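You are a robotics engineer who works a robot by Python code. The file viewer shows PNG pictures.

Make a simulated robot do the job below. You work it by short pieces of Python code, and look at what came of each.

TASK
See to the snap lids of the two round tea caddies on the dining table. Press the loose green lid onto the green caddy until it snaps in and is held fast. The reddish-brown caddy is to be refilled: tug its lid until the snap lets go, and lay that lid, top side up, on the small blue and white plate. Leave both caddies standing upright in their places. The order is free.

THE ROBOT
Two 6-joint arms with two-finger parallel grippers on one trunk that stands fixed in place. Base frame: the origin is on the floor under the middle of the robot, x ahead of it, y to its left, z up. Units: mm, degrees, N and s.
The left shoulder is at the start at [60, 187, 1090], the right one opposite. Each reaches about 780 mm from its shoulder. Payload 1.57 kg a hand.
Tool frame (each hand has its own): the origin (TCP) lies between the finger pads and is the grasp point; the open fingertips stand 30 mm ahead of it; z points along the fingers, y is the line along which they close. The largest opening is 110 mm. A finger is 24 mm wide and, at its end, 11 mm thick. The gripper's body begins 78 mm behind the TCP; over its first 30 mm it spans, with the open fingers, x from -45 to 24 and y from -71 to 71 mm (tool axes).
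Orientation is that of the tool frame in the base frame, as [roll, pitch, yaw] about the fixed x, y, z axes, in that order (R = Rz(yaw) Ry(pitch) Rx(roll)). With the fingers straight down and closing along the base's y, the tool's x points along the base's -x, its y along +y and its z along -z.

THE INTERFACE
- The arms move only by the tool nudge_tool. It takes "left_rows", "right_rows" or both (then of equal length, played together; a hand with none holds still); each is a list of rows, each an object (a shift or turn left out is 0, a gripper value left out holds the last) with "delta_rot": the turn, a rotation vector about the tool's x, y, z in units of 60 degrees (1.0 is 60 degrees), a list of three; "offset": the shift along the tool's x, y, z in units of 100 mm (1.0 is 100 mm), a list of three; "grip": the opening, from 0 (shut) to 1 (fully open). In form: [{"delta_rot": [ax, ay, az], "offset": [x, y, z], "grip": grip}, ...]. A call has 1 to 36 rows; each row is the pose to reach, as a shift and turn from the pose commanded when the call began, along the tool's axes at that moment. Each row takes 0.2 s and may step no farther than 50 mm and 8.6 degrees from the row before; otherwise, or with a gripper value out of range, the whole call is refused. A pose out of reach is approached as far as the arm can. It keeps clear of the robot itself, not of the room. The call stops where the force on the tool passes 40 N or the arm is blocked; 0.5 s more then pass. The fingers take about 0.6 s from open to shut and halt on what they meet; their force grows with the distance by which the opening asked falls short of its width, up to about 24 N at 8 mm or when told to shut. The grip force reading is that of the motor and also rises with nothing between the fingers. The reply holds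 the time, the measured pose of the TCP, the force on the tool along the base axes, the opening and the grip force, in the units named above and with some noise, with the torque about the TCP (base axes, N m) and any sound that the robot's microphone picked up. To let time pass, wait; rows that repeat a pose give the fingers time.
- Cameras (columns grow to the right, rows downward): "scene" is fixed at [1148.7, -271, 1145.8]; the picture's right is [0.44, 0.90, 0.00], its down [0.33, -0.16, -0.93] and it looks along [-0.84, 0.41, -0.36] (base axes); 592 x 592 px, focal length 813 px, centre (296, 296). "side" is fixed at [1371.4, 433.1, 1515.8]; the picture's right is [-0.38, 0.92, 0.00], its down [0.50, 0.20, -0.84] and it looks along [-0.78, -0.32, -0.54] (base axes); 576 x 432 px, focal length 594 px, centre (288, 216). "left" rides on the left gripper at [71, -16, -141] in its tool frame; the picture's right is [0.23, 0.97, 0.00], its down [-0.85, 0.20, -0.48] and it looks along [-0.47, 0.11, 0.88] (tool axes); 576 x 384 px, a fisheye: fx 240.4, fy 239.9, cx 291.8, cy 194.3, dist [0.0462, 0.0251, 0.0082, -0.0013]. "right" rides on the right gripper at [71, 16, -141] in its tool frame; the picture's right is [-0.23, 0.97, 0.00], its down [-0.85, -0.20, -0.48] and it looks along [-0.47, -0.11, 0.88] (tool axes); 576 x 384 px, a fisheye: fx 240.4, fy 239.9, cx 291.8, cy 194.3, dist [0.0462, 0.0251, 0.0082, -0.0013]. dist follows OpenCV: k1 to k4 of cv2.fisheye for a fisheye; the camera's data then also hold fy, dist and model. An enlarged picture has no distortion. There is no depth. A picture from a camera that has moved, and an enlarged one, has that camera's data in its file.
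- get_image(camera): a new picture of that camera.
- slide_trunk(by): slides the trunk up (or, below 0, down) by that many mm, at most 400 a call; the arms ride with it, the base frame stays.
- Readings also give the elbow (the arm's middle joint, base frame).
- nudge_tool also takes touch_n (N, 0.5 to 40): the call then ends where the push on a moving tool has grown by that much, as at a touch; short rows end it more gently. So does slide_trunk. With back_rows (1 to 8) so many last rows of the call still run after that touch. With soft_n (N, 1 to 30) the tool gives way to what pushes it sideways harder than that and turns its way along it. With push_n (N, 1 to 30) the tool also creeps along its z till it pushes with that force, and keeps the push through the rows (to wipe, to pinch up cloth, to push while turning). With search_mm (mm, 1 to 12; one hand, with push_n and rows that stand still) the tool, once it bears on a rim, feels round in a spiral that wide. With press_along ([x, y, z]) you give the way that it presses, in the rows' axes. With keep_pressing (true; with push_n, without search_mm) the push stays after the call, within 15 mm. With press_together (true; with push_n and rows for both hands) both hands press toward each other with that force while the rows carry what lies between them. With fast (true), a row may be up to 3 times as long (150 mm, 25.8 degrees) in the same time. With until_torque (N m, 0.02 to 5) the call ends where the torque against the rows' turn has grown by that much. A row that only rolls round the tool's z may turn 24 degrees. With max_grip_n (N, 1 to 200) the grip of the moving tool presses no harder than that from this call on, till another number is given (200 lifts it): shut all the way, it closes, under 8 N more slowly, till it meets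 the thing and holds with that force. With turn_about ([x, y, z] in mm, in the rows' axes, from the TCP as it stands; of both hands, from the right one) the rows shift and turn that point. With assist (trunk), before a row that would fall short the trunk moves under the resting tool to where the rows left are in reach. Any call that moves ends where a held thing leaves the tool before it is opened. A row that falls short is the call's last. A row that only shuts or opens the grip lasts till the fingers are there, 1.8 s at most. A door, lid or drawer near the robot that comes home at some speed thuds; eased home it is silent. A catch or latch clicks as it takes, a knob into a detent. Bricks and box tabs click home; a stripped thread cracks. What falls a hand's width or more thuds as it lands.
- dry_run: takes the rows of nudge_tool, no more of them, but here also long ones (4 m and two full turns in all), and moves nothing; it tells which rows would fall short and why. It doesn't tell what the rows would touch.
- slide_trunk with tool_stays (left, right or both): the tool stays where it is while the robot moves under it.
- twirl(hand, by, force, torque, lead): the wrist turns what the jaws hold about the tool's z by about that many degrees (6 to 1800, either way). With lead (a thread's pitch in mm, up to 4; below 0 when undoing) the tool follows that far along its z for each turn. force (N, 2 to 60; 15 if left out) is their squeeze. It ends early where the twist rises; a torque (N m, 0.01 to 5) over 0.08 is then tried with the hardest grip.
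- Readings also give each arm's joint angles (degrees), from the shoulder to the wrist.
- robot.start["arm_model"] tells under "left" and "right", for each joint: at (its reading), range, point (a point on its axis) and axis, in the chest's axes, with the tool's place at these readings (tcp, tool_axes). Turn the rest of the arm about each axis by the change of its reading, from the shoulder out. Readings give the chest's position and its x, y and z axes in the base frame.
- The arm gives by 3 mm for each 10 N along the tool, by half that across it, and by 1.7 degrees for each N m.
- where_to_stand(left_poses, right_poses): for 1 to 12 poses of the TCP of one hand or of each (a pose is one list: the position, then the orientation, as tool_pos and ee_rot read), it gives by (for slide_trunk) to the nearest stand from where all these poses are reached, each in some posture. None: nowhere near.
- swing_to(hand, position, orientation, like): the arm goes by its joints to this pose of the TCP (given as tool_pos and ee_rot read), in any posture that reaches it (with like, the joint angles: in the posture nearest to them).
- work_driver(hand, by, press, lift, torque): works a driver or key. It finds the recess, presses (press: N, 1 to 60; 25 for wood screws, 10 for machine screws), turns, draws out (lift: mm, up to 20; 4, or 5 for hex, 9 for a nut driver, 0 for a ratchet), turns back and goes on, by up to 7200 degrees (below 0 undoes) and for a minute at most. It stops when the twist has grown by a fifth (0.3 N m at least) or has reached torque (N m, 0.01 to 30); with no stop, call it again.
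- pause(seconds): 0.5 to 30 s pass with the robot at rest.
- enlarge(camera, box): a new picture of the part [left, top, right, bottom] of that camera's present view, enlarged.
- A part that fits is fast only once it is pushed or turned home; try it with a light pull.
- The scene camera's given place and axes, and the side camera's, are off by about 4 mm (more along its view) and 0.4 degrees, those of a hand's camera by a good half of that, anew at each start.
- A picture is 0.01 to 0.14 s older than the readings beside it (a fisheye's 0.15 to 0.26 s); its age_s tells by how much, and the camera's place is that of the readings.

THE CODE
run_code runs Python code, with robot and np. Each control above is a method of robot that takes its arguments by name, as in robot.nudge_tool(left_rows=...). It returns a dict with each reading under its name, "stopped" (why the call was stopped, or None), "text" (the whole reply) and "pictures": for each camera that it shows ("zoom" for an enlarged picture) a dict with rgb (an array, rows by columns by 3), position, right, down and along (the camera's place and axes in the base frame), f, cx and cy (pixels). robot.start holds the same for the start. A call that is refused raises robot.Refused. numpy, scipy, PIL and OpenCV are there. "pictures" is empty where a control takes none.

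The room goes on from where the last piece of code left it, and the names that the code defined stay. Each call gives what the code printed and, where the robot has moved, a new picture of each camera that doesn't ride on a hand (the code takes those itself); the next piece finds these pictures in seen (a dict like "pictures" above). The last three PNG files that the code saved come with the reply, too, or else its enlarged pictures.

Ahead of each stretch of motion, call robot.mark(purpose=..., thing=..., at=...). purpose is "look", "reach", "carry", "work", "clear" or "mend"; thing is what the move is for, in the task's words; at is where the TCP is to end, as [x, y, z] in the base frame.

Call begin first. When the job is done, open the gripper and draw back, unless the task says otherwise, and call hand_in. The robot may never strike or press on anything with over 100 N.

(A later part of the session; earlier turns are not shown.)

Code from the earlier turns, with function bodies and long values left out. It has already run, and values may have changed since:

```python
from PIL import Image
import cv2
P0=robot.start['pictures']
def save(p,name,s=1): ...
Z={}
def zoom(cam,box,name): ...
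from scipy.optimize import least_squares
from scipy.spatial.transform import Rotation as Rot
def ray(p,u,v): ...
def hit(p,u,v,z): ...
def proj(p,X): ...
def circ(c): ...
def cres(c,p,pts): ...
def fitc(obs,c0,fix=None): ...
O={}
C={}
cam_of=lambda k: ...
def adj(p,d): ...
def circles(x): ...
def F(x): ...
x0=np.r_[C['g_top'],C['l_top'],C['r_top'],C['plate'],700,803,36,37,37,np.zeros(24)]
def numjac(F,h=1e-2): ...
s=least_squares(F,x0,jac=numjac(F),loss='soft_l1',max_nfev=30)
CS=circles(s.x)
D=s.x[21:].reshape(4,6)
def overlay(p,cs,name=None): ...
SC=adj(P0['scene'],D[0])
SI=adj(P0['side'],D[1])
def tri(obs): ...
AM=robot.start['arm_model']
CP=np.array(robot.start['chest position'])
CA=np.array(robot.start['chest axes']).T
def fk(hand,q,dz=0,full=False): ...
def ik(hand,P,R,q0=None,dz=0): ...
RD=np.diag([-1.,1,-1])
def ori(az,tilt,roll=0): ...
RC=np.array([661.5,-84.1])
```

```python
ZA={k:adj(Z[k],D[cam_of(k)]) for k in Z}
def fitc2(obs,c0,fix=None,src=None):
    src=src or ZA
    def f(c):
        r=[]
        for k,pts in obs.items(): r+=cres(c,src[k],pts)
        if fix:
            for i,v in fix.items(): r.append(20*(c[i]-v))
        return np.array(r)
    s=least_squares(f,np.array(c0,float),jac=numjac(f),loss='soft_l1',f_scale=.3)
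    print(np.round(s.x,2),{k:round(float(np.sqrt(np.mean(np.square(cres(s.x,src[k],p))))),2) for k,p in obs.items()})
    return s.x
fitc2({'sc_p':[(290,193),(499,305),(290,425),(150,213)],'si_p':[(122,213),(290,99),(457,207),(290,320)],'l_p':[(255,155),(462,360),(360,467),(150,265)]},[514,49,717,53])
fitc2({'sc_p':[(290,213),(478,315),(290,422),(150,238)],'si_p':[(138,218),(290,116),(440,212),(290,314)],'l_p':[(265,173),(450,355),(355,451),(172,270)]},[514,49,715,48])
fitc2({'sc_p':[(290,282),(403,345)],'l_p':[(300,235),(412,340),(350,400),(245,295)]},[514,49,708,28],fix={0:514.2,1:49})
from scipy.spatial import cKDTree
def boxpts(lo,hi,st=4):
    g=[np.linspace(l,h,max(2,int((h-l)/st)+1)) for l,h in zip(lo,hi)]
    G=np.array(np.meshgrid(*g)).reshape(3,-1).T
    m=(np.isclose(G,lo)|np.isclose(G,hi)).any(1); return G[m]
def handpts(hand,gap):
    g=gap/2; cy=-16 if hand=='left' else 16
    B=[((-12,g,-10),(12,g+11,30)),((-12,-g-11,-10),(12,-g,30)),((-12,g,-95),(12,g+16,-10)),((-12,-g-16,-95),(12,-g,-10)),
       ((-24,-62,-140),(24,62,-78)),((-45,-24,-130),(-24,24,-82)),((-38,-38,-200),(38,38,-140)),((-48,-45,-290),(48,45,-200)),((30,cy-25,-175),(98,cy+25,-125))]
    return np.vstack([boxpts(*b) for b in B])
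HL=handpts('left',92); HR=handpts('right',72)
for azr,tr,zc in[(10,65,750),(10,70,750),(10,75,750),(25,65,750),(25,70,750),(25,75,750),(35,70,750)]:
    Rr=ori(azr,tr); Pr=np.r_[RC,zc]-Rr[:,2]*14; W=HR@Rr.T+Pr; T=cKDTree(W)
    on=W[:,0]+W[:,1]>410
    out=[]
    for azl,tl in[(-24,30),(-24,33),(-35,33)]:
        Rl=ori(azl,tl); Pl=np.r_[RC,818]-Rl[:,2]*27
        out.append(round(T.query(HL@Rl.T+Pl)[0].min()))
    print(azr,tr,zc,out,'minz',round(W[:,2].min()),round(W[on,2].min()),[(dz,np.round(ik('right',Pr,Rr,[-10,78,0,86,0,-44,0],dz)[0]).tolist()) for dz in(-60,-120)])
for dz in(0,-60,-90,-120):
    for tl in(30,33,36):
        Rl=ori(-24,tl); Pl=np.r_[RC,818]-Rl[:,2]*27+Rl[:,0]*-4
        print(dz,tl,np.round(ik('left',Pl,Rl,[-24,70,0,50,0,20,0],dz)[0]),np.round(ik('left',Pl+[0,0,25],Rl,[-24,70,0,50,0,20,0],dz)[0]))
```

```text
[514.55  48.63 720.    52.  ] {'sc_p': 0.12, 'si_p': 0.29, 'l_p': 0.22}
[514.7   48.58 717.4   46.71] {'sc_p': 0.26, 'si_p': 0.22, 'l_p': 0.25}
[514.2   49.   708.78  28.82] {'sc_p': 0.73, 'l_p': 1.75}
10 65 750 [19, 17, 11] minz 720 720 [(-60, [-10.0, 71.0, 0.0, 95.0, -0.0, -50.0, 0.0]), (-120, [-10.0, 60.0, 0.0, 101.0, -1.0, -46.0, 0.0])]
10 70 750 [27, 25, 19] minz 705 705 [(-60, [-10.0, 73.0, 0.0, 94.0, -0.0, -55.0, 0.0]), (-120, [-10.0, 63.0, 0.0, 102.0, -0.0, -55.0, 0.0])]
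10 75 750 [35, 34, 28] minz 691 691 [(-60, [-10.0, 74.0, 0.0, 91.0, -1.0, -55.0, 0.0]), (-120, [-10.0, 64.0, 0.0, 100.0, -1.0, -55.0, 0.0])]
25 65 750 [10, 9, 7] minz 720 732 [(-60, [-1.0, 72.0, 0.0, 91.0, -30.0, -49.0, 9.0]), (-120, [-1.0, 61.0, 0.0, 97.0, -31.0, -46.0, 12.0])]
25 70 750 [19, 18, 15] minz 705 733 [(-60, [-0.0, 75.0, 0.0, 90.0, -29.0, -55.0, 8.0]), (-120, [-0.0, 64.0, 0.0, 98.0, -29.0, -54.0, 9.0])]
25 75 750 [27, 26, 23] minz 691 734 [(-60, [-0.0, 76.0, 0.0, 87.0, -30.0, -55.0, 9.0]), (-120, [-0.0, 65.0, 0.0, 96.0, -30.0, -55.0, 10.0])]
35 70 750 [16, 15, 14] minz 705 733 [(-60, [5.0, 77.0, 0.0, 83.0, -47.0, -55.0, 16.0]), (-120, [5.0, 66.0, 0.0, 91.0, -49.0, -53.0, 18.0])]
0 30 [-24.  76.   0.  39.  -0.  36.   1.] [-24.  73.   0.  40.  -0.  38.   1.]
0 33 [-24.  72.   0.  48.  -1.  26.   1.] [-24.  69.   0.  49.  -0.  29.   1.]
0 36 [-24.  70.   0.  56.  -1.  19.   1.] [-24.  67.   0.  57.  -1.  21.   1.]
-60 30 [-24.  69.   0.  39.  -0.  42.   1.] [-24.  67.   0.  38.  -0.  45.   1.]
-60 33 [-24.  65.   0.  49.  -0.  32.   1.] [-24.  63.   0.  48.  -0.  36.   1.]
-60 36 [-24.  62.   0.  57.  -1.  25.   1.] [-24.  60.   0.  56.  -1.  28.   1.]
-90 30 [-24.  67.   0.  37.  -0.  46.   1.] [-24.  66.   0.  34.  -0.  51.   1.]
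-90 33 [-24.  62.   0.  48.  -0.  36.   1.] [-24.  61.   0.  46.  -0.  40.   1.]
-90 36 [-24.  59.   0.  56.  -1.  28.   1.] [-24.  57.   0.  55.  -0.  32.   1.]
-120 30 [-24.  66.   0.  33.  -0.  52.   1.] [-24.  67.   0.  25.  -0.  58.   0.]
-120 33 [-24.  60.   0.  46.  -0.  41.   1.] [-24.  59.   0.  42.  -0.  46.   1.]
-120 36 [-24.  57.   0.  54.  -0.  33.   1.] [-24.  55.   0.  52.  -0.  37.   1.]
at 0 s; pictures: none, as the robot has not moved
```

```python
from scipy.spatial.transform import Slerp
LAST=robot.start
def meas(hand,r=None):
    r=r or LAST
    return np.array(r[hand+'_tool_pos'],float),Rot.from_euler('xyz',r[hand+'_ee_rot'],degrees=True).as_matrix()
CMD={h:(meas(h)[0],RD.copy()) for h in('left','right')}
def torows(hand,poses):
    P0_,R0_=CMD[hand]; rows=[]
    for P,R,g in poses:
        row={'offset':(R0_.T@(np.array(P)-P0_)/100).tolist(),'delta_rot':(np.degrees(Rot.from_matrix(R0_.T@R).as_rotvec())/60).tolist()}
        if g is not None: row['grip']=float(np.clip(g/110,0,1))
        rows.append(row)
    return rows
def ease(n):
    t=np.arange(1,n+1)/n; return 0.25*t+0.75*(0.5-0.5*np.cos(np.pi*t))
def bez(ctrl,s):
    c=np.array(ctrl,float)
    while len(c)>1: c=c[:-1]*(1-s)+c[1:]*s
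    return c[0]
def path(hand,ctrl,R1=None,n=8,g=None,start=None,rs=(0,1)):
    P0_,R0_=start or CMD[hand]; R1=R0_ if R1 is None else R1
    sl=Slerp([0,1],Rot.from_matrix([R0_,R1])); out=[]
    for s in ease(n):
        gg=None if g is None else (g if np.isscalar(g) else g[0]+(g[1]-g[0])*s)
        out.append((bez([P0_]+list(ctrl),s),sl(float(np.clip((s-rs[0])/(rs[1]-rs[0]),0,1))).as_matrix(),gg))
    return out
def go(left=None,right=None,**kw):
    global LAST
    a={}
    if left: a['left_rows']=torows('left',left)
    if right: a['right_rows']=torows('right',right)
    r=robot.nudge_tool(**a,**kw); LAST=r; print(r['text'])
    for h,p in(('left',left),('right',right)):
        if p: CMD[h]=(np.array(p[-1][0],float),p[-1][1]) if (r['stopped'] is None and 'push_n' not in kw and 'soft_n' not in kw) else meas(h)
    return r
def dry(left=None,right=None):
    a={}
    if left: a['left_rows']=torows('left',left)
    if right: a['right_rows']=torows('right',right)
    r=robot.dry_run(**a); print(r['text']); return r
def fproj(p,X):
    X=np.atleast_2d(X)-p['position']; x=X@p['right'];y=X@p['down'];z=X@p['along']
    if 'dist' not in p: return np.c_[p['cx']+p['f']*x/z,p['cy']+p['f']*y/z]
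    r=np.hypot(x,y); t=np.arctan2(r,z); k=p['dist']; td=t*(1+k[0]*t**2+k[1]*t**4+k[2]*t**6+k[3]*t**8)
    return np.c_[p['cx']+p['f']*td*x/r,p['cy']+p['fy']*td*y/r]
def zoomat(cam,cs,name,m=6):
    p=robot.get_image(camera=cam)['pictures'][cam]
    q=np.vstack([fproj(p,circ(c)) for c in cs]); lo=q.min(0)-m; hi=q.max(0)+m
    H,W=p['rgb'].shape[:2]
    box=[int(max(0,lo[0])),int(max(0,lo[1])),int(min(W,hi[0])),int(min(H,hi[1]))]
    z=robot.enlarge(camera=cam,box=box)['pictures']['zoom']; Z[name]=z; save(z,name+'.png')
    ZA[name]=adj(z,D[0]) if cam=='scene' else adj(z,D[1]) if cam=='side' else z
    return z
pl=path('left',[[507.6,197.2,900],[507.6,197.2,770]],RD,n=10,g=94)
dry(left=pl)
robot.mark(purpose='reach',thing='green lid',at=[507.6,197.2,735])
go(left=pl)
z=zoomat('left',[CS['l_top'],CS['l_bot']],'l_l2',m=25); overlay(z,[CS['l_top'],CS['l_bot']],'o1.png')
z=zoomat('scene',[CS['l_bot'],[507.6,197.2,760,60]],'sc_l2')
```

```text
every row is in reach
t: 3.1
left_tool_pos: [506.8, 198.2, 770.5]
left_ee_rot: [180.0, 0.0, -180.0]
left_wrist_force: [0.1, -0.1, 0.3]
left_wrist_torque: [0.01, 0.0, 0.02]
left_finger_gap: 94.2
left_grip_force: 0.0
left_joint angles: [1.3, 61.6, 0.0, 81.6, 0.0, 36.8, -1.3]
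left_elbow: [328.5, 194.5, 1195.8]
right_tool_pos: [392.2, -105.3, 1057.0]
right_ee_rot: [-179.9, -0.2, 180.0]
right_wrist_force: [0.6, 0.1, -1.1]
right_wrist_torque: [0.02, -0.02, -0.01]
right_finger_gap: 110.0
right_grip_force: 0.1
right_joint angles: [-13.9, 12.7, 0.0, 98.9, 0.0, 68.5, 13.9]
right_elbow: [153.0, -163.1, 1362.2]
left joints allow a turn about the tool's z of: [170.0, -170.0]
trunk travel left (down, up): [-618.0, 372.0]
chest position: [2.3, 0.4, 1090.0]
chest axes: [[1.0, 0.0, -0.0016], [0.0, 1.0, -0.0003], [0.0016, 0.0003, 1.0]]
at 3 s; pictures: scene, side, l_l2.png, o1.png, sc_l2.png
```

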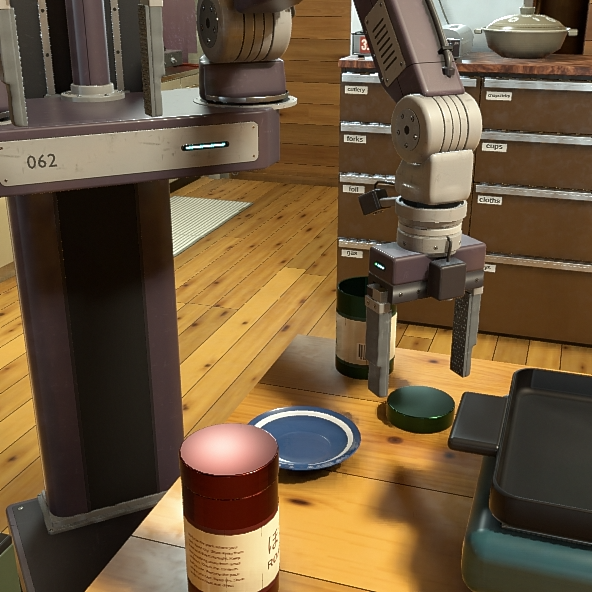

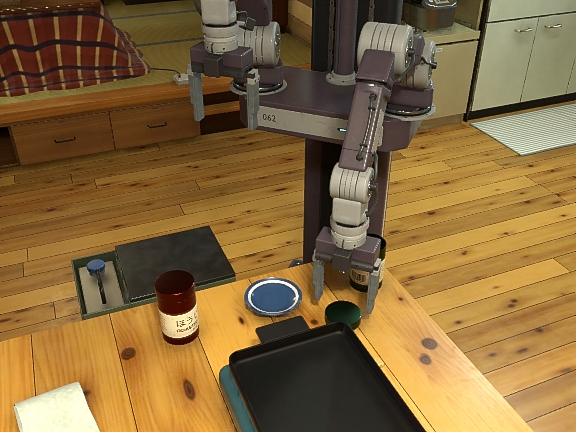

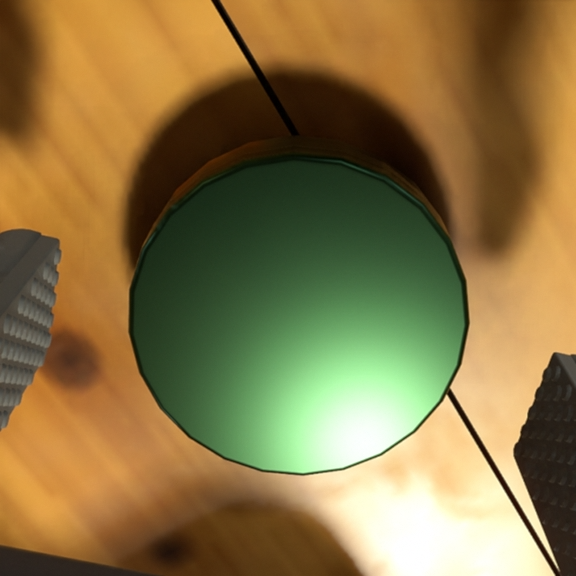

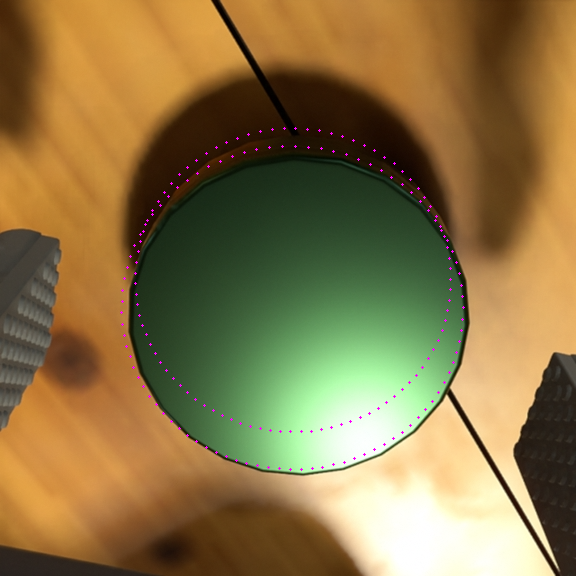

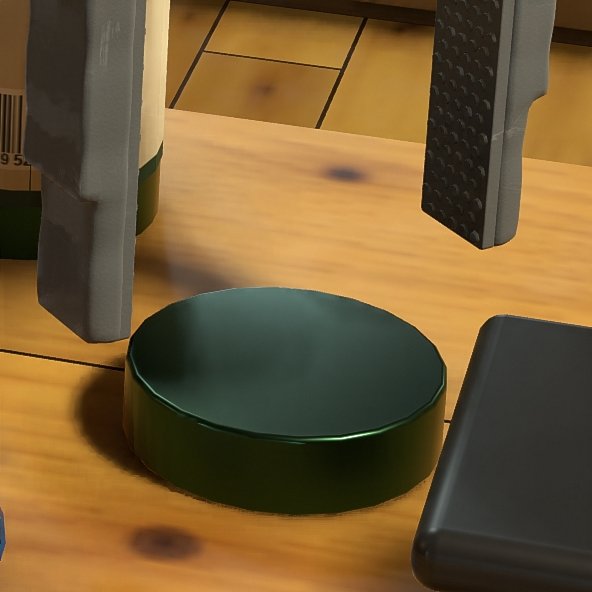

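```python
fitc2({'l_l2':[(129,320),(297,154),(469,320),(302,475),(190,439),(415,433),(164,213),(443,228)]},CS['l_top'],fix={3:36.2})
def fingerlines(hand,r=None):
    r=r or LAST; P,R=meas(hand,r); g=r[hand+'_finger_gap']/2; L=[]
    for s in(1,-1):
        c=[(-12,s*g,30),(12,s*g,30),(12,s*(g+11),30),(-12,s*(g+11),30)]
        for i in range(4): L.append((c[i],c[(i+1)%4]))
        for i in range(2): L.append((c[i],(c[i][0],c[i][1],-20)))
    return [(P+R@np.array(a),P+R@np.array(b)) for a,b in L]
def ovf(p,hand,cs=(),name=None):
    im=overlay(p,cs)
    for a,b in fingerlines(hand):
        q=proj(p,[a,b]); cv2.line(im,tuple(np.round(q[0]).astype(int).tolist()),tuple(np.round(q[1]).astype(int).tolist()),(0,255,255),1)
    if name: Image.fromarray(im).save(name)
    return im
zoomat('side',[CS['l_bot'],[507.6,197.2,760,60]],'si_l2')
zoomat('left',[[507.6,197.2,745,58]],'l_f2')
zoomat('right',[CS['l_bot'],[507.6,197.2,760,60]],'r_l2')
ovf(ZA['sc_l2'],'left',name='o1.png');ovf(ZA['si_l2'],'left',name='o2.png')
Image.fromarray(np.hstack([ovf(ZA['l_f2'],'left'),ovf(adj(Z['r_l2'],D[3]),'left',[CS['l_top']])])).save('o3.png')
```

```text
[508.45 198.85 720.68  36.2 ] {'l_l2': 0.15}
at 3 s; pictures: o1.png, o2.png, o3.png
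```

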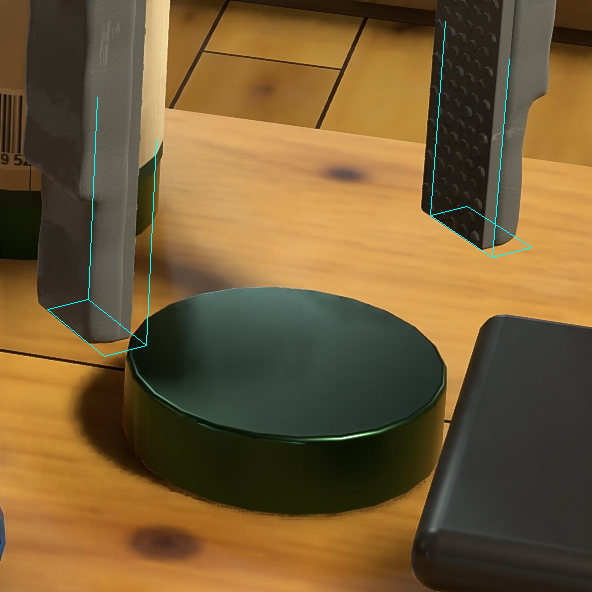

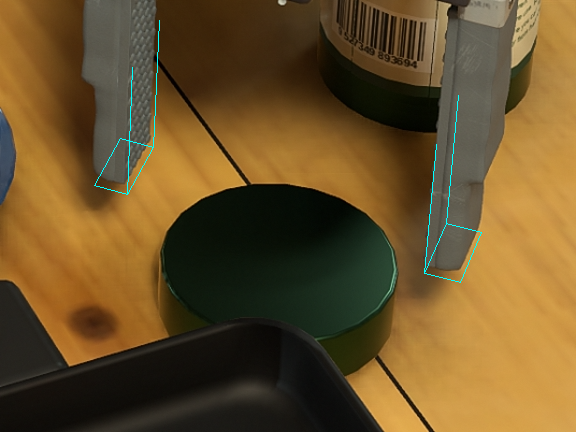

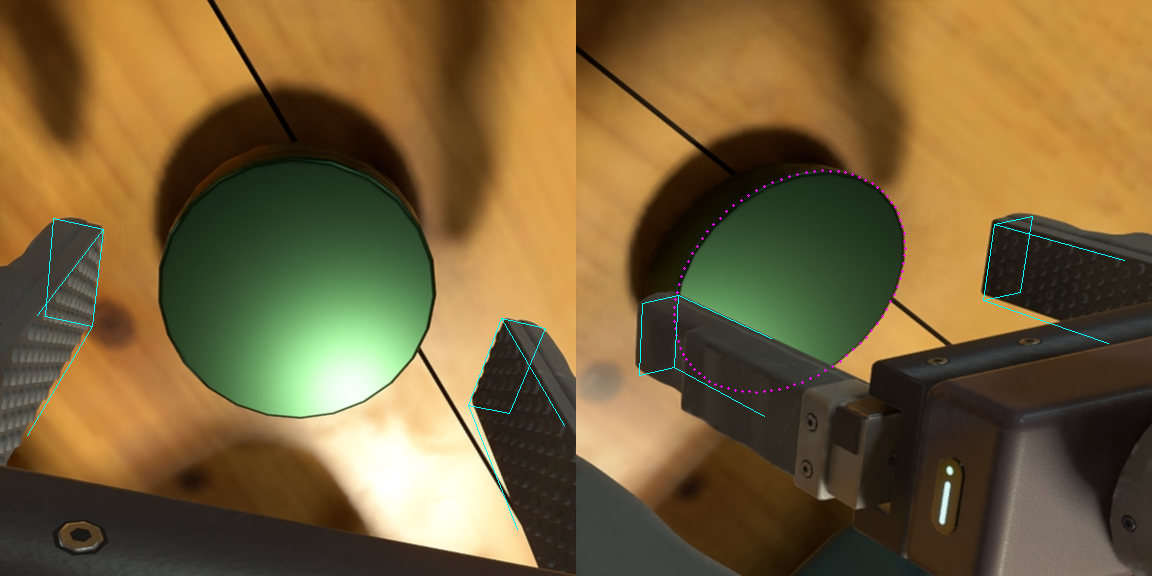

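```python
robot.mark(purpose='reach',thing='green lid',at=[508.5,198.9,735])
pl=path('left',[[509.2,197.9,755],[509.2,197.9,734.5]],RD,n=4,g=(94,84))
pl.append((pl[-1][0],RD,0))
r=go(left=pl)
z=zoomat('left',[[507.6,197.2,715,48]],'l_l3'); ovf(z,'left',[[508.45,198.85,720.68,36.2]],'o1.png')
zoomat('scene',[CS['l_bot'],[507.6,197.2,730,55]],'sc_l3');
```

```text
t: 5.3
left_tool_pos: [507.6, 197.2, 734.9]
left_ee_rot: [180.0, 0.1, -180.0]
left_wrist_force: [0.6, -0.7, 0.2]
left_wrist_torque: [0.02, -0.02, 0.01]
left_finger_gap: 70.4
left_grip_force: 24.0
left_joint angles: [1.4, 67.6, 0.0, 78.0, 0.0, 34.3, -1.4]
left_elbow: [338.5, 190.9, 1169.4]
right_tool_pos: [392.2, -105.3, 1057.0]
right_ee_rot: [-179.9, -0.2, 180.0]
right_wrist_force: [0.7, -0.8, 0.7]
right_wrist_torque: [-0.02, 0.02, 0.05]
right_finger_gap: 110.0
right_grip_force: 0.0
right_joint angles: [-13.9, 12.7, 0.0, 98.9, 0.0, 68.5, 13.9]
right_elbow: [153.0, -163.1, 1362.2]
left joints allow a turn about the tool's z of: [170.0, -170.0]
trunk travel left (down, up): [-618.0, 372.0]
chest position: [2.4, 0.4, 1090.0]
chest axes: [[1.0, 0.0, -0.0016], [0.0, 1.0, -0.0003], [0.0016, 0.0003, 1.0]]
at 5 s; pictures: scene, side, l_l3.png, o1.png, sc_l3.png
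```

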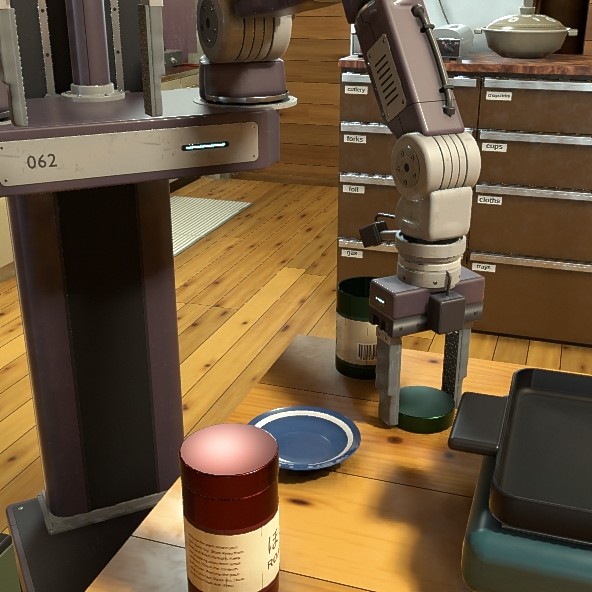

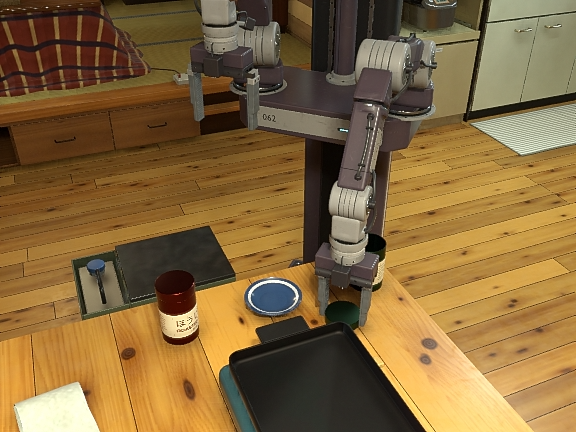

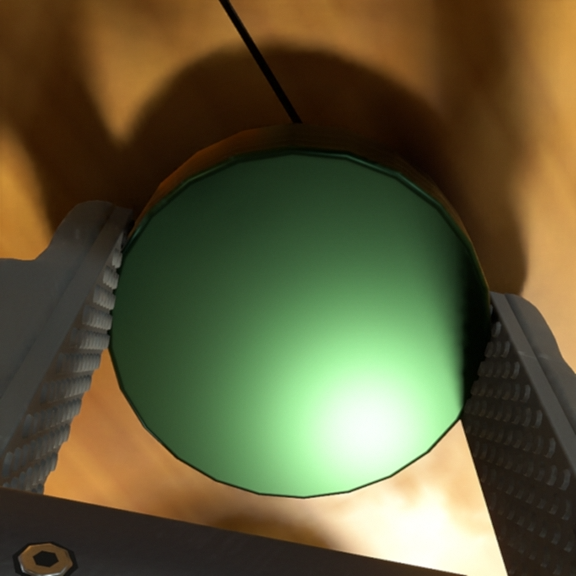

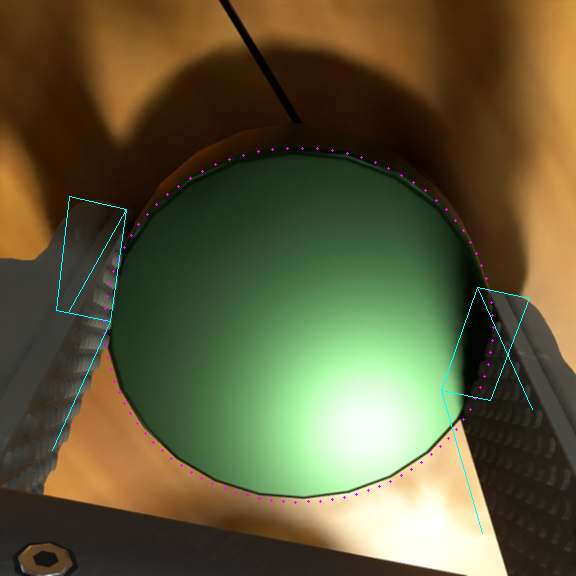

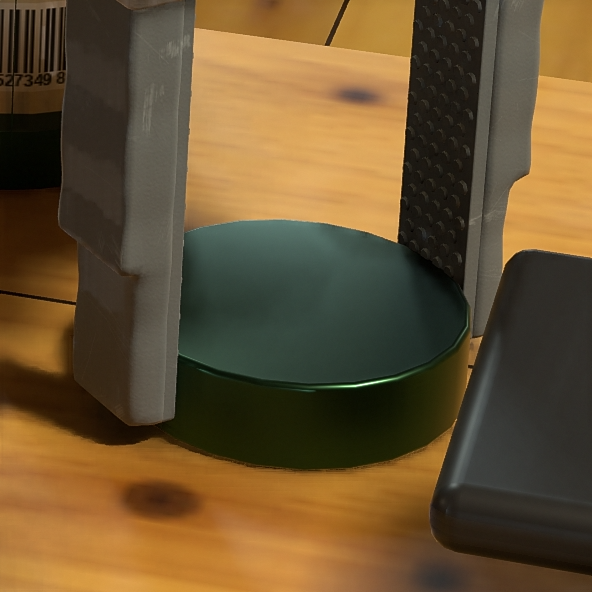

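```python
robot.mark(purpose='carry',thing='green lid',at=[375,208,840])
pl=path('left',[[509,198,840],[470,201,885],[375.5,208,890],[375.5,208,856]],RD,n=11)
print(np.round([p[0] for p in pl]))
r=go(left=pl)
GC=[375,208,805.5,36]
z=zoomat('left',[[375,208,835,46],GC],'l_h')
z=zoomat('scene',[[375,208,850,50],[375,208,785,50]],'sc_h')
z=zoomat('side',[[375,208,850,50],[375,208,785,50]],'si_h')
z=zoomat('right',[[375,208,850,50],[375,208,785,50]],'r_h')
Image.fromarray(np.hstack([Z['l_h']['rgb'],Z['r_h']['rgb']])).save('o1.png')
save(Z['sc_h'],'o2.png');save(Z['si_h'],'o3.png')
```

```text
[[509. 198. 750.]
 [506. 198. 775.]
 [500. 199. 804.]
 [486. 200. 833.]
 [465. 201. 855.]
 [439. 203. 870.]
 [414. 205. 875.]
 [393. 207. 874.]
 [381. 208. 868.]
 [376. 208. 861.]
 [376. 208. 856.]]
t: 7.8
left_tool_pos: [374.1, 207.4, 857.8]
left_ee_rot: [180.0, 0.1, -180.0]
left_wrist_force: [-0.4, -0.8, -0.3]
left_wrist_torque: [-0.01, -0.04, -0.01]
left_finger_gap: 70.4
left_grip_force: 23.6
left_joint angles: [3.6, 31.6, 0.0, 123.8, 0.0, 24.5, -3.6]
left_elbow: [237.5, 199.3, 1315.7]
right_tool_pos: [392.4, -105.3, 1056.9]
right_ee_rot: [-179.9, -0.2, 180.0]
right_wrist_force: [0.3, -0.8, 0.8]
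right_wrist_torque: [-0.02, 0.0, 0.03]
right_finger_gap: 110.0
right_grip_force: 0.1
right_joint angles: [-13.9, 12.8, 0.0, 98.8, 0.0, 68.5, 13.9]
right_elbow: [152.0, -160.8, 1361.6]
left joints allow a turn about the tool's z of: [170.0, -170.0]
trunk travel left (down, up): [-618.0, 372.0]
chest position: [2.0, 0.4, 1090.0]
chest axes: [[1.0, 0.0, -0.0013], [0.0, 1.0, -0.0003], [0.0013, 0.0003, 1.0]]
at 8 s; pictures: scene, side, o1.png, o2.png, o3.png
```

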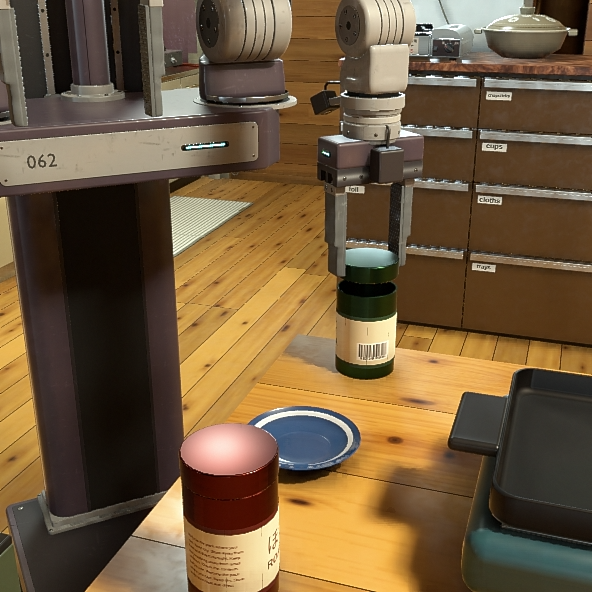

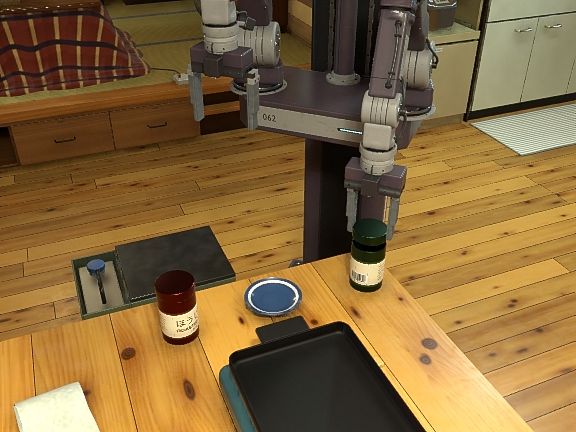

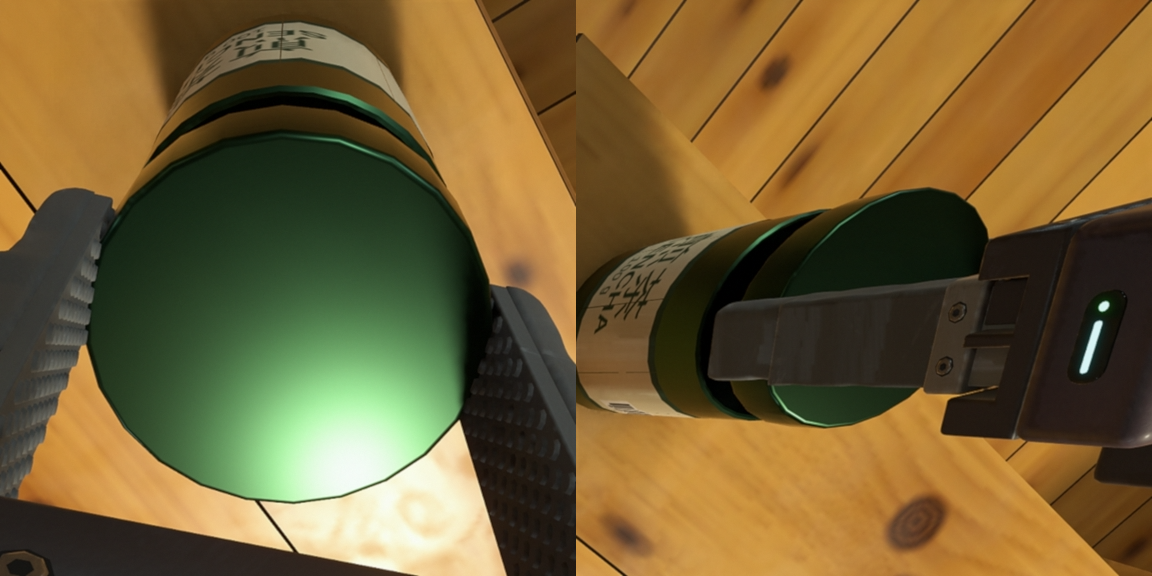

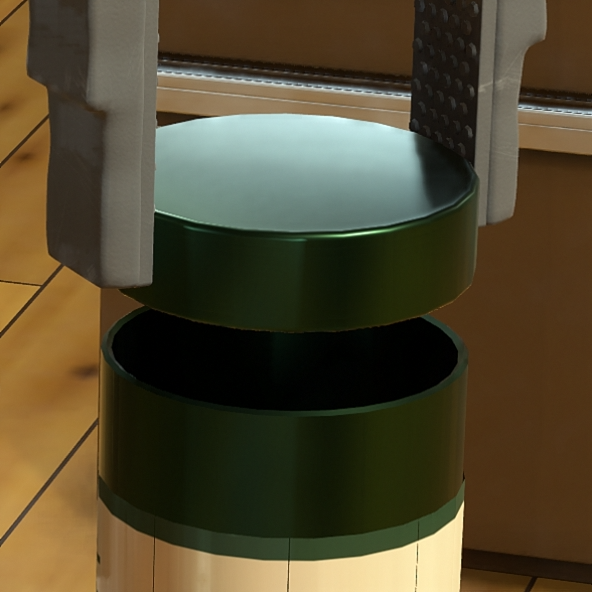

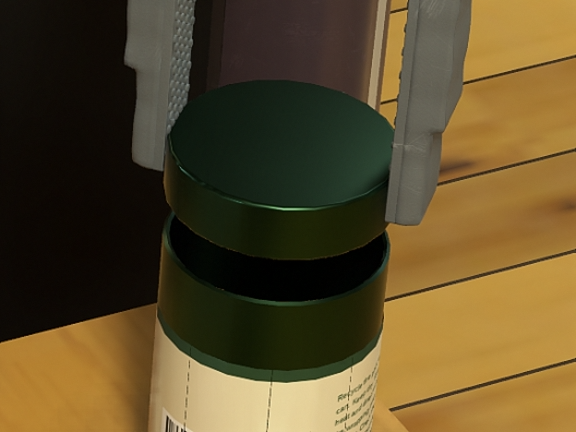

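```python
ZA['r_h']=adj(Z['r_h'],D[3])
print('fixed+right: lid, caddy')
a=fitc2({'sc_h':[(290,113),(479,180),(300,239),(200,228),(420,221),(200,119),(380,122)],'si_h':[(166,143),(275,80),(285,211),(210,194),(360,196),(350,96)],'r_h':[(922-576,187),(987-576,232),(832-576,426),(775-576,395),(830-576,232),(965-576,197),(890-576,407)]},[374,206,843,36.2],fix={3:36.2})
b=fitc2({'sc_h':[(101,348),(468,357),(285,415),(180,403),(400,402)],'si_h':[(163,238),(389,252),(275,308)],'r_h':[(815-576,211),(770-576,231),(700-576,350),(745-576,417),(715-576,293)]},[374,206,805,35.9],fix={3:35.9})
print('left: lid, caddy')
c=fitc2({'l_h':[(87,330),(287,130),(492,305),(295,503),(160,462),(432,452),(130,200),(440,200)]},[374,207,843,36.2],fix={3:36.2})
d=fitc2({'l_h':[(285,86),(204,110),(366,101),(165,140),(405,126),(245,92),(326,88)]},[374,207,805,35.9],fix={3:35.9,2:c[2]-(a[2]-b[2])})
Image.fromarray(np.hstack([overlay(ZA['l_h'],[c,d,[c[0],c[1],c[2]-19.5,36.2],[d[0],d[1],701,35.9]]),overlay(ZA['r_h'],[a,b])])).save('o1.png')
```

```text
fixed+right: lid, caddy
[374.35 207.09 841.73  36.2 ] {'sc_h': 0.56, 'si_h': 0.81, 'r_h': 0.47}
[374.56 207.06 805.43  35.9 ] {'sc_h': 0.5, 'si_h': 0.51, 'r_h': 0.96}
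left: lid, caddy
[375.34 207.86 840.39  36.2 ] {'l_h': 0.35}
[374.61 208.48 804.09  35.9 ] {'l_h': 0.09}
at 8 s; pictures: o1.png
```

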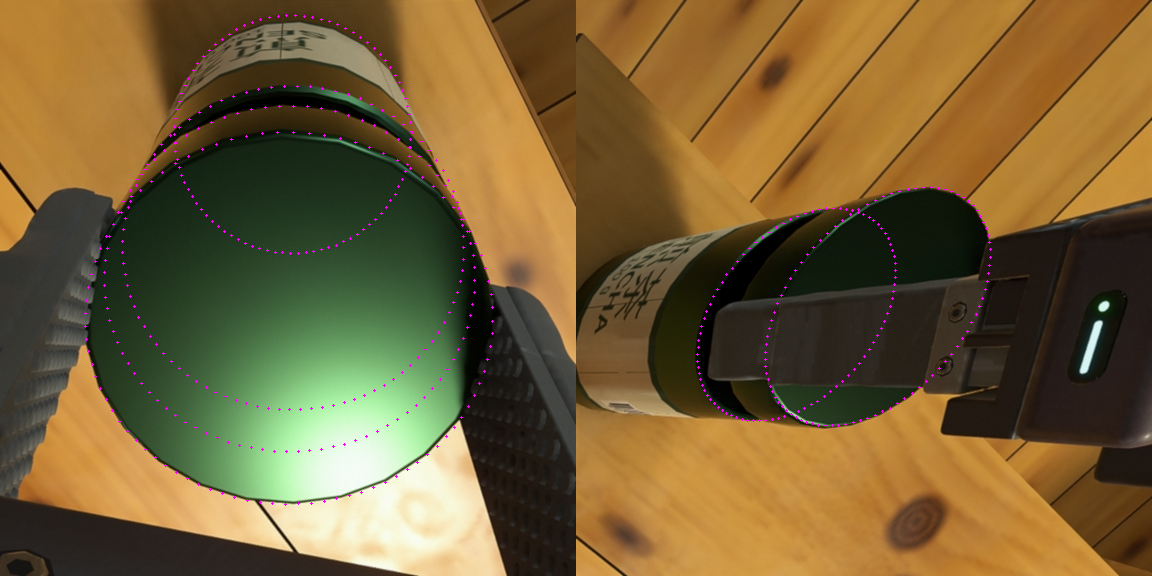

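```python
robot.mark(purpose='carry',thing='green lid',at=[374.3,207.7,840])
pl=[(np.array([375.4,208.2,zz]),RD,None) for zz in(851.5,847,843.5,841.5,840,838.8,837.6,836.4,835.2)]
r=go(left=pl,touch_n=3)
def look4(x,y,z0,z1,tag,hand='left'):
    zoomat('left',[[x,y,z1-10,46],[x,y,z0,36]],'l_'+tag)
    for cam,k in(('scene','sc'),('side','si'),('right','r')): zoomat(cam,[[x,y,z1,50],[x,y,z0,50]],k+'_'+tag)
    Image.fromarray(np.hstack([Z['l_'+tag]['rgb'],Z['r_'+tag]['rgb']])).save('o1.png')
    save(Z['sc_'+tag],'o2.png');save(Z['si_'+tag],'o3.png')
look4(375,208,785,835,'t')
```

```text
t: 9.7
left_tool_pos: [374.2, 207.6, 841.5]
left_ee_rot: [180.0, 0.1, -180.0]
left_wrist_force: [-0.1, 0.3, -0.6]
left_wrist_torque: [0.0, -0.04, -0.02]
left_finger_gap: 70.4
left_grip_force: 24.4
left_joint angles: [3.7, 34.3, 0.0, 124.0, 0.0, 21.6, -3.7]
left_elbow: [250.1, 198.3, 1305.5]
right_tool_pos: [392.2, -105.3, 1056.9]
right_ee_rot: [-179.9, -0.2, 180.0]
right_wrist_force: [-0.9, -0.4, -0.2]
right_wrist_torque: [-0.01, -0.01, -0.01]
right_finger_gap: 110.0
right_grip_force: 0.1
right_joint angles: [-13.9, 12.8, 0.0, 98.8, 0.0, 68.5, 13.9]
right_elbow: [152.0, -160.8, 1361.6]
left joints allow a turn about the tool's z of: [170.0, -170.0]
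trunk travel left (down, up): [-618.0, 372.0]
chest position: [1.8, 0.4, 1090.0]
chest axes: [[1.0, 0.0, -0.0011], [0.0, 1.0, -0.0003], [0.0011, 0.0003, 1.0]]
stopped in row 7 (left hand): the force on the tool changed by as much as was asked; the commanded pose now lies on the row's line, as far along as the tool got
at 10 s; pictures: scene, side, o1.png, o2.png, o3.png
```

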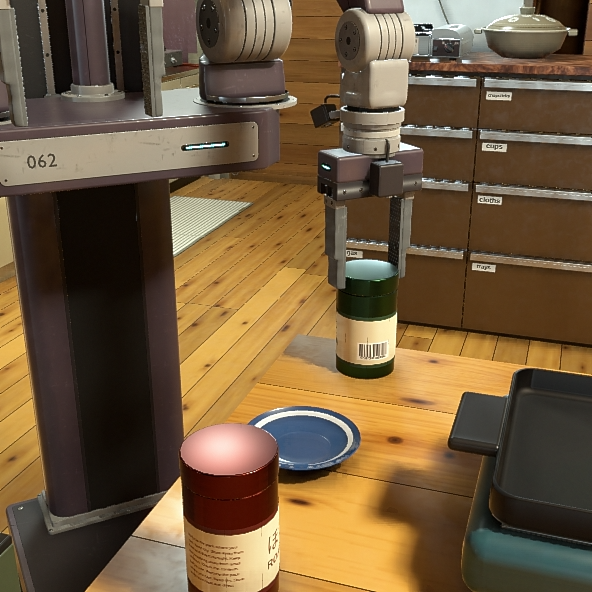

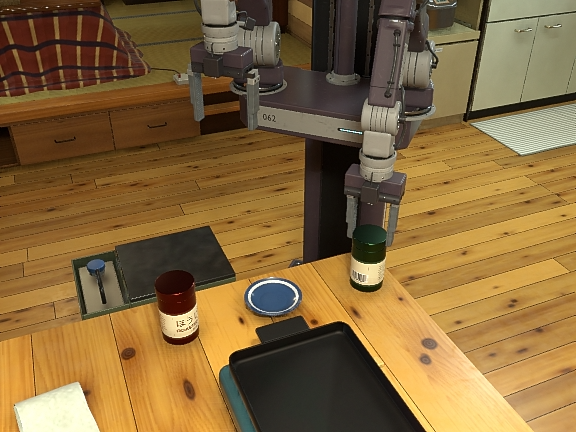

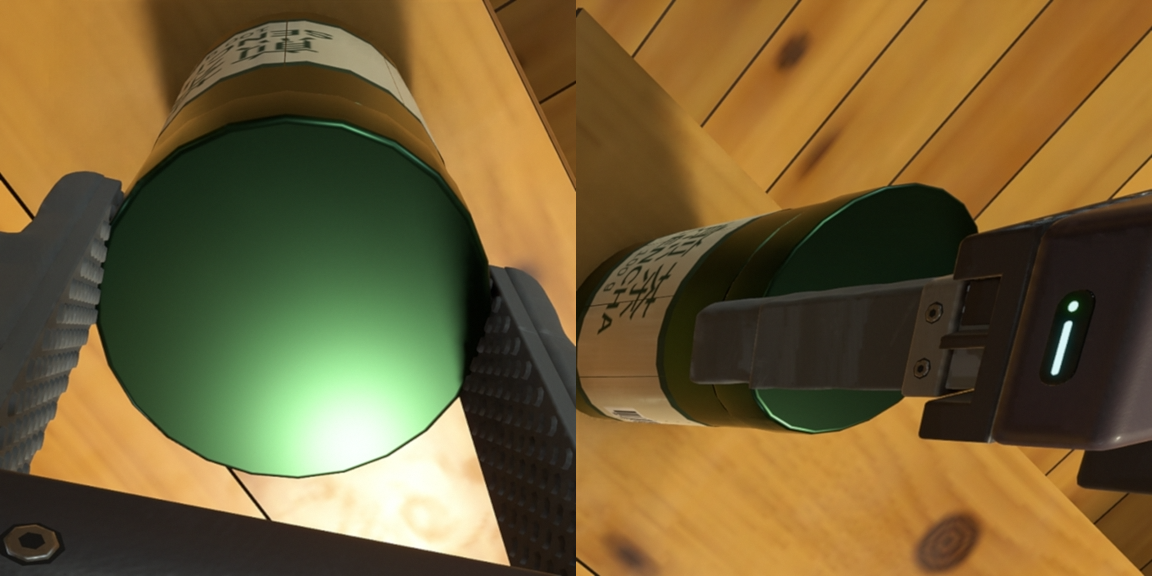

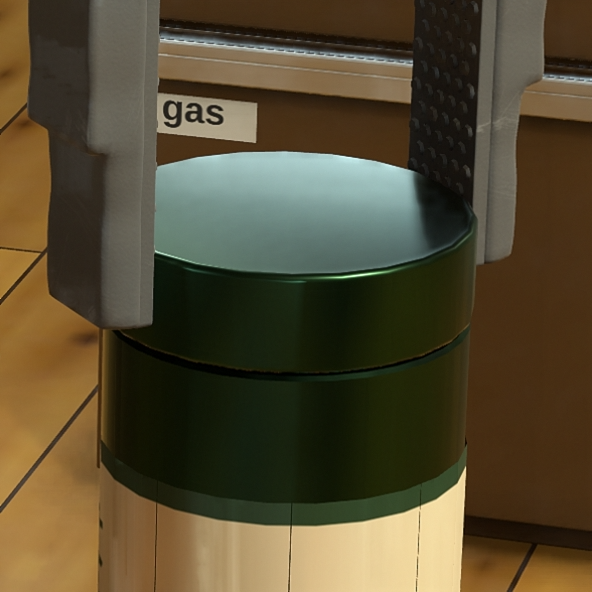

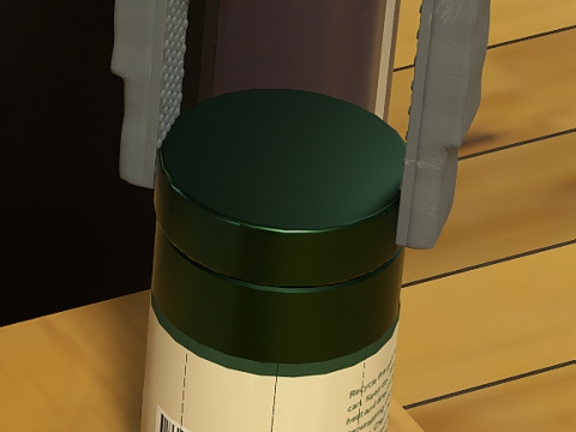

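```python
robot.mark(purpose='work',thing='green lid',at=[374.2,207.6,838])
r=robot.nudge_tool(left_rows=[{'offset':[0,0,0]}]*8,push_n=26); LAST=r; print(r['text']); CMD['left']=meas('left')
look4(375,208,785,835,'p2')
```

```text
t: 11.4
left_tool_pos: [372.7, 207.8, 840.2]
left_ee_rot: [180.0, 0.4, -179.9]
left_wrist_force: [0.2, -0.7, 25.8]
left_mean force: [-0.6, 0.27, 21.04]
left_wrist_torque: [-0.02, -0.02, 0.03]
left_finger_gap: 70.4
left_grip_force: 23.9
left_joint angles: [3.9, 34.9, 0.0, 123.8, 0.1, 20.8, -4.0]
left_elbow: [252.1, 199.6, 1305.1]
right_tool_pos: [390.7, -105.8, 1056.3]
right_ee_rot: [180.0, -0.1, 180.0]
right_wrist_force: [-0.2, -0.2, -0.1]
right_mean force: [-0.07, 0.12, -0.03]
right_wrist_torque: [0.01, -0.03, 0.0]
right_finger_gap: 110.0
right_grip_force: 0.0
right_joint angles: [-13.9, 12.8, 0.0, 98.8, 0.0, 68.4, 13.9]
right_elbow: [152.0, -160.8, 1361.6]
left joints allow a turn about the tool's z of: [170.0, -170.0]
trunk travel left (down, up): [-618.0, 372.0]
chest position: [-0.3, -0.4, 1089.6]
chest axes: [[1.0, 0.0, 0.001], [0.0, 1.0, 0.0008], [-0.001, -0.0008, 1.0]]
heard: snap
at 11 s; pictures: scene, side, o1.png, o2.png, o3.png
```

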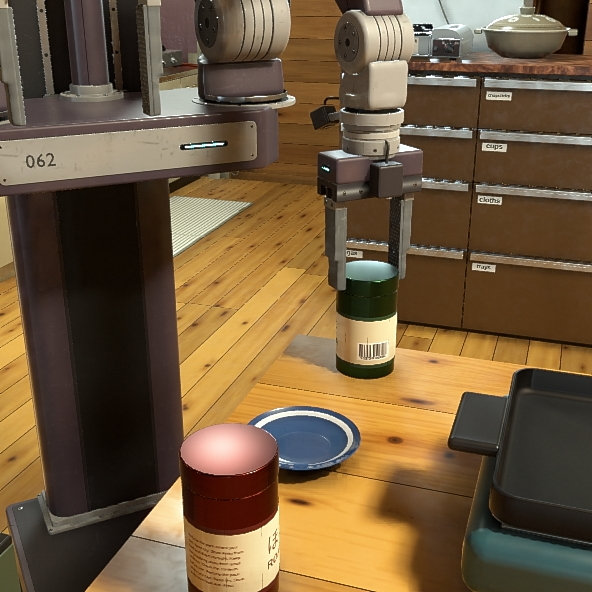

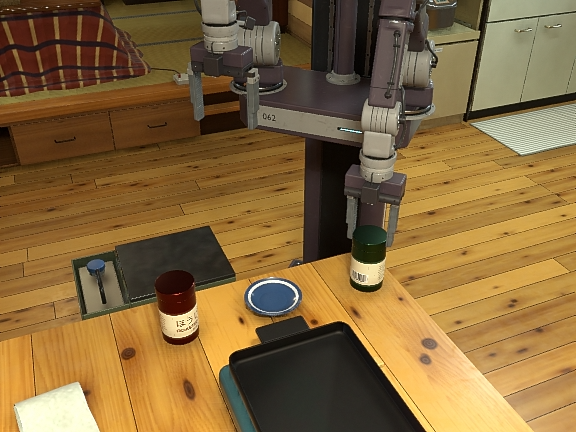

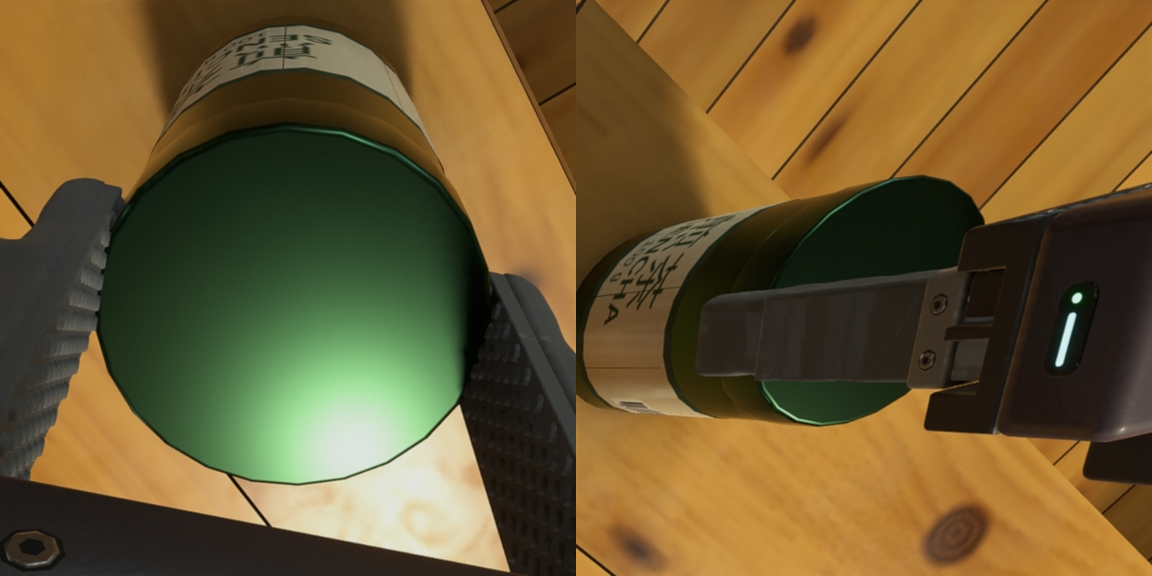

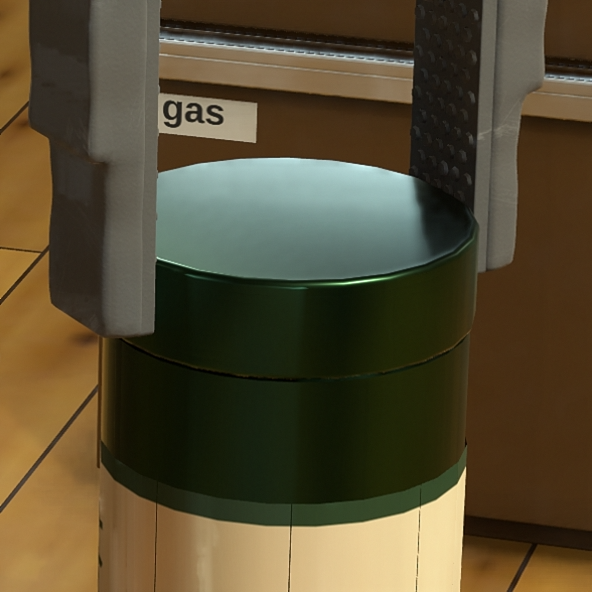

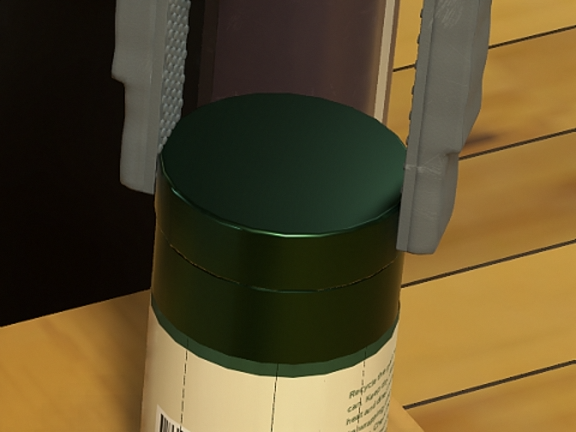

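```python
robot.mark(purpose='work',thing='green lid',at=[374.2,207.6,846])
r=robot.nudge_tool(left_rows=[{'offset':[0,0,-d/100]} for d in(4,9,13,14.5)]); LAST=r; print(r['text']); CMD['left']=meas('left')
zoom('scene',[316,265,466,440],'sc_g2')
zoom('scene',[305,245,430,390],'sc_g3');
```

```text
t: 12.5
left_tool_pos: [372.7, 209.6, 844.5]
left_ee_rot: [-179.9, -0.1, -180.0]
left_wrist_force: [0.3, 0.2, -0.6]
left_wrist_torque: [0.02, 0.04, -0.02]
left_finger_gap: 70.4
left_grip_force: 23.8
left_joint angles: [3.8, 33.7, 0.0, 124.0, 0.1, 22.2, -3.9]
left_elbow: [245.1, 201.2, 1309.2]
right_tool_pos: [392.9, -105.2, 1056.3]
right_ee_rot: [-179.9, -0.2, 180.0]
right_wrist_force: [-0.7, 1.2, -0.3]
right_wrist_torque: [0.04, -0.01, 0.02]
right_finger_gap: 110.0
right_grip_force: 0.1
right_joint angles: [-13.9, 12.8, 0.0, 98.7, 0.0, 68.6, 13.9]
right_elbow: [152.0, -160.8, 1361.6]
left joints allow a turn about the tool's z of: [170.0, -170.0]
trunk travel left (down, up): [-618.0, 372.0]
chest position: [1.8, 1.1, 1089.1]
chest axes: [[1.0, -0.0001, -0.0011], [0.0001, 1.0, -0.0004], [0.0011, 0.0004, 1.0]]
sc_g2 (592, 592, 3) {'position': array([1148.7, -271. , 1145.8]), 'right': array([0.4434, 0.8963, 0.    ]), 'down': array([ 0.3251, -0.1608, -0.9319]), 'along': array([-0.8353,  0.4132, -0.3627]), 'f': 2751.1, 'cx': -25.4, 'cy': 104.9, 'age_s': 0.043}
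sc_g3 (592, 592, 3) {'position': array([1148.7, -271. , 1145.8]), 'right': array([0.4434, 0.8963, 0.    ]), 'down': array([ 0.3251, -0.1608, -0.9319]), 'along': array([-0.8353,  0.4132, -0.3627]), 'f': 3320.3, 'cx': 4.1, 'cy': 208.2, 'age_s': 0.043}
at 13 s; pictures: scene, side, sc_g2.png, sc_g3.png
```

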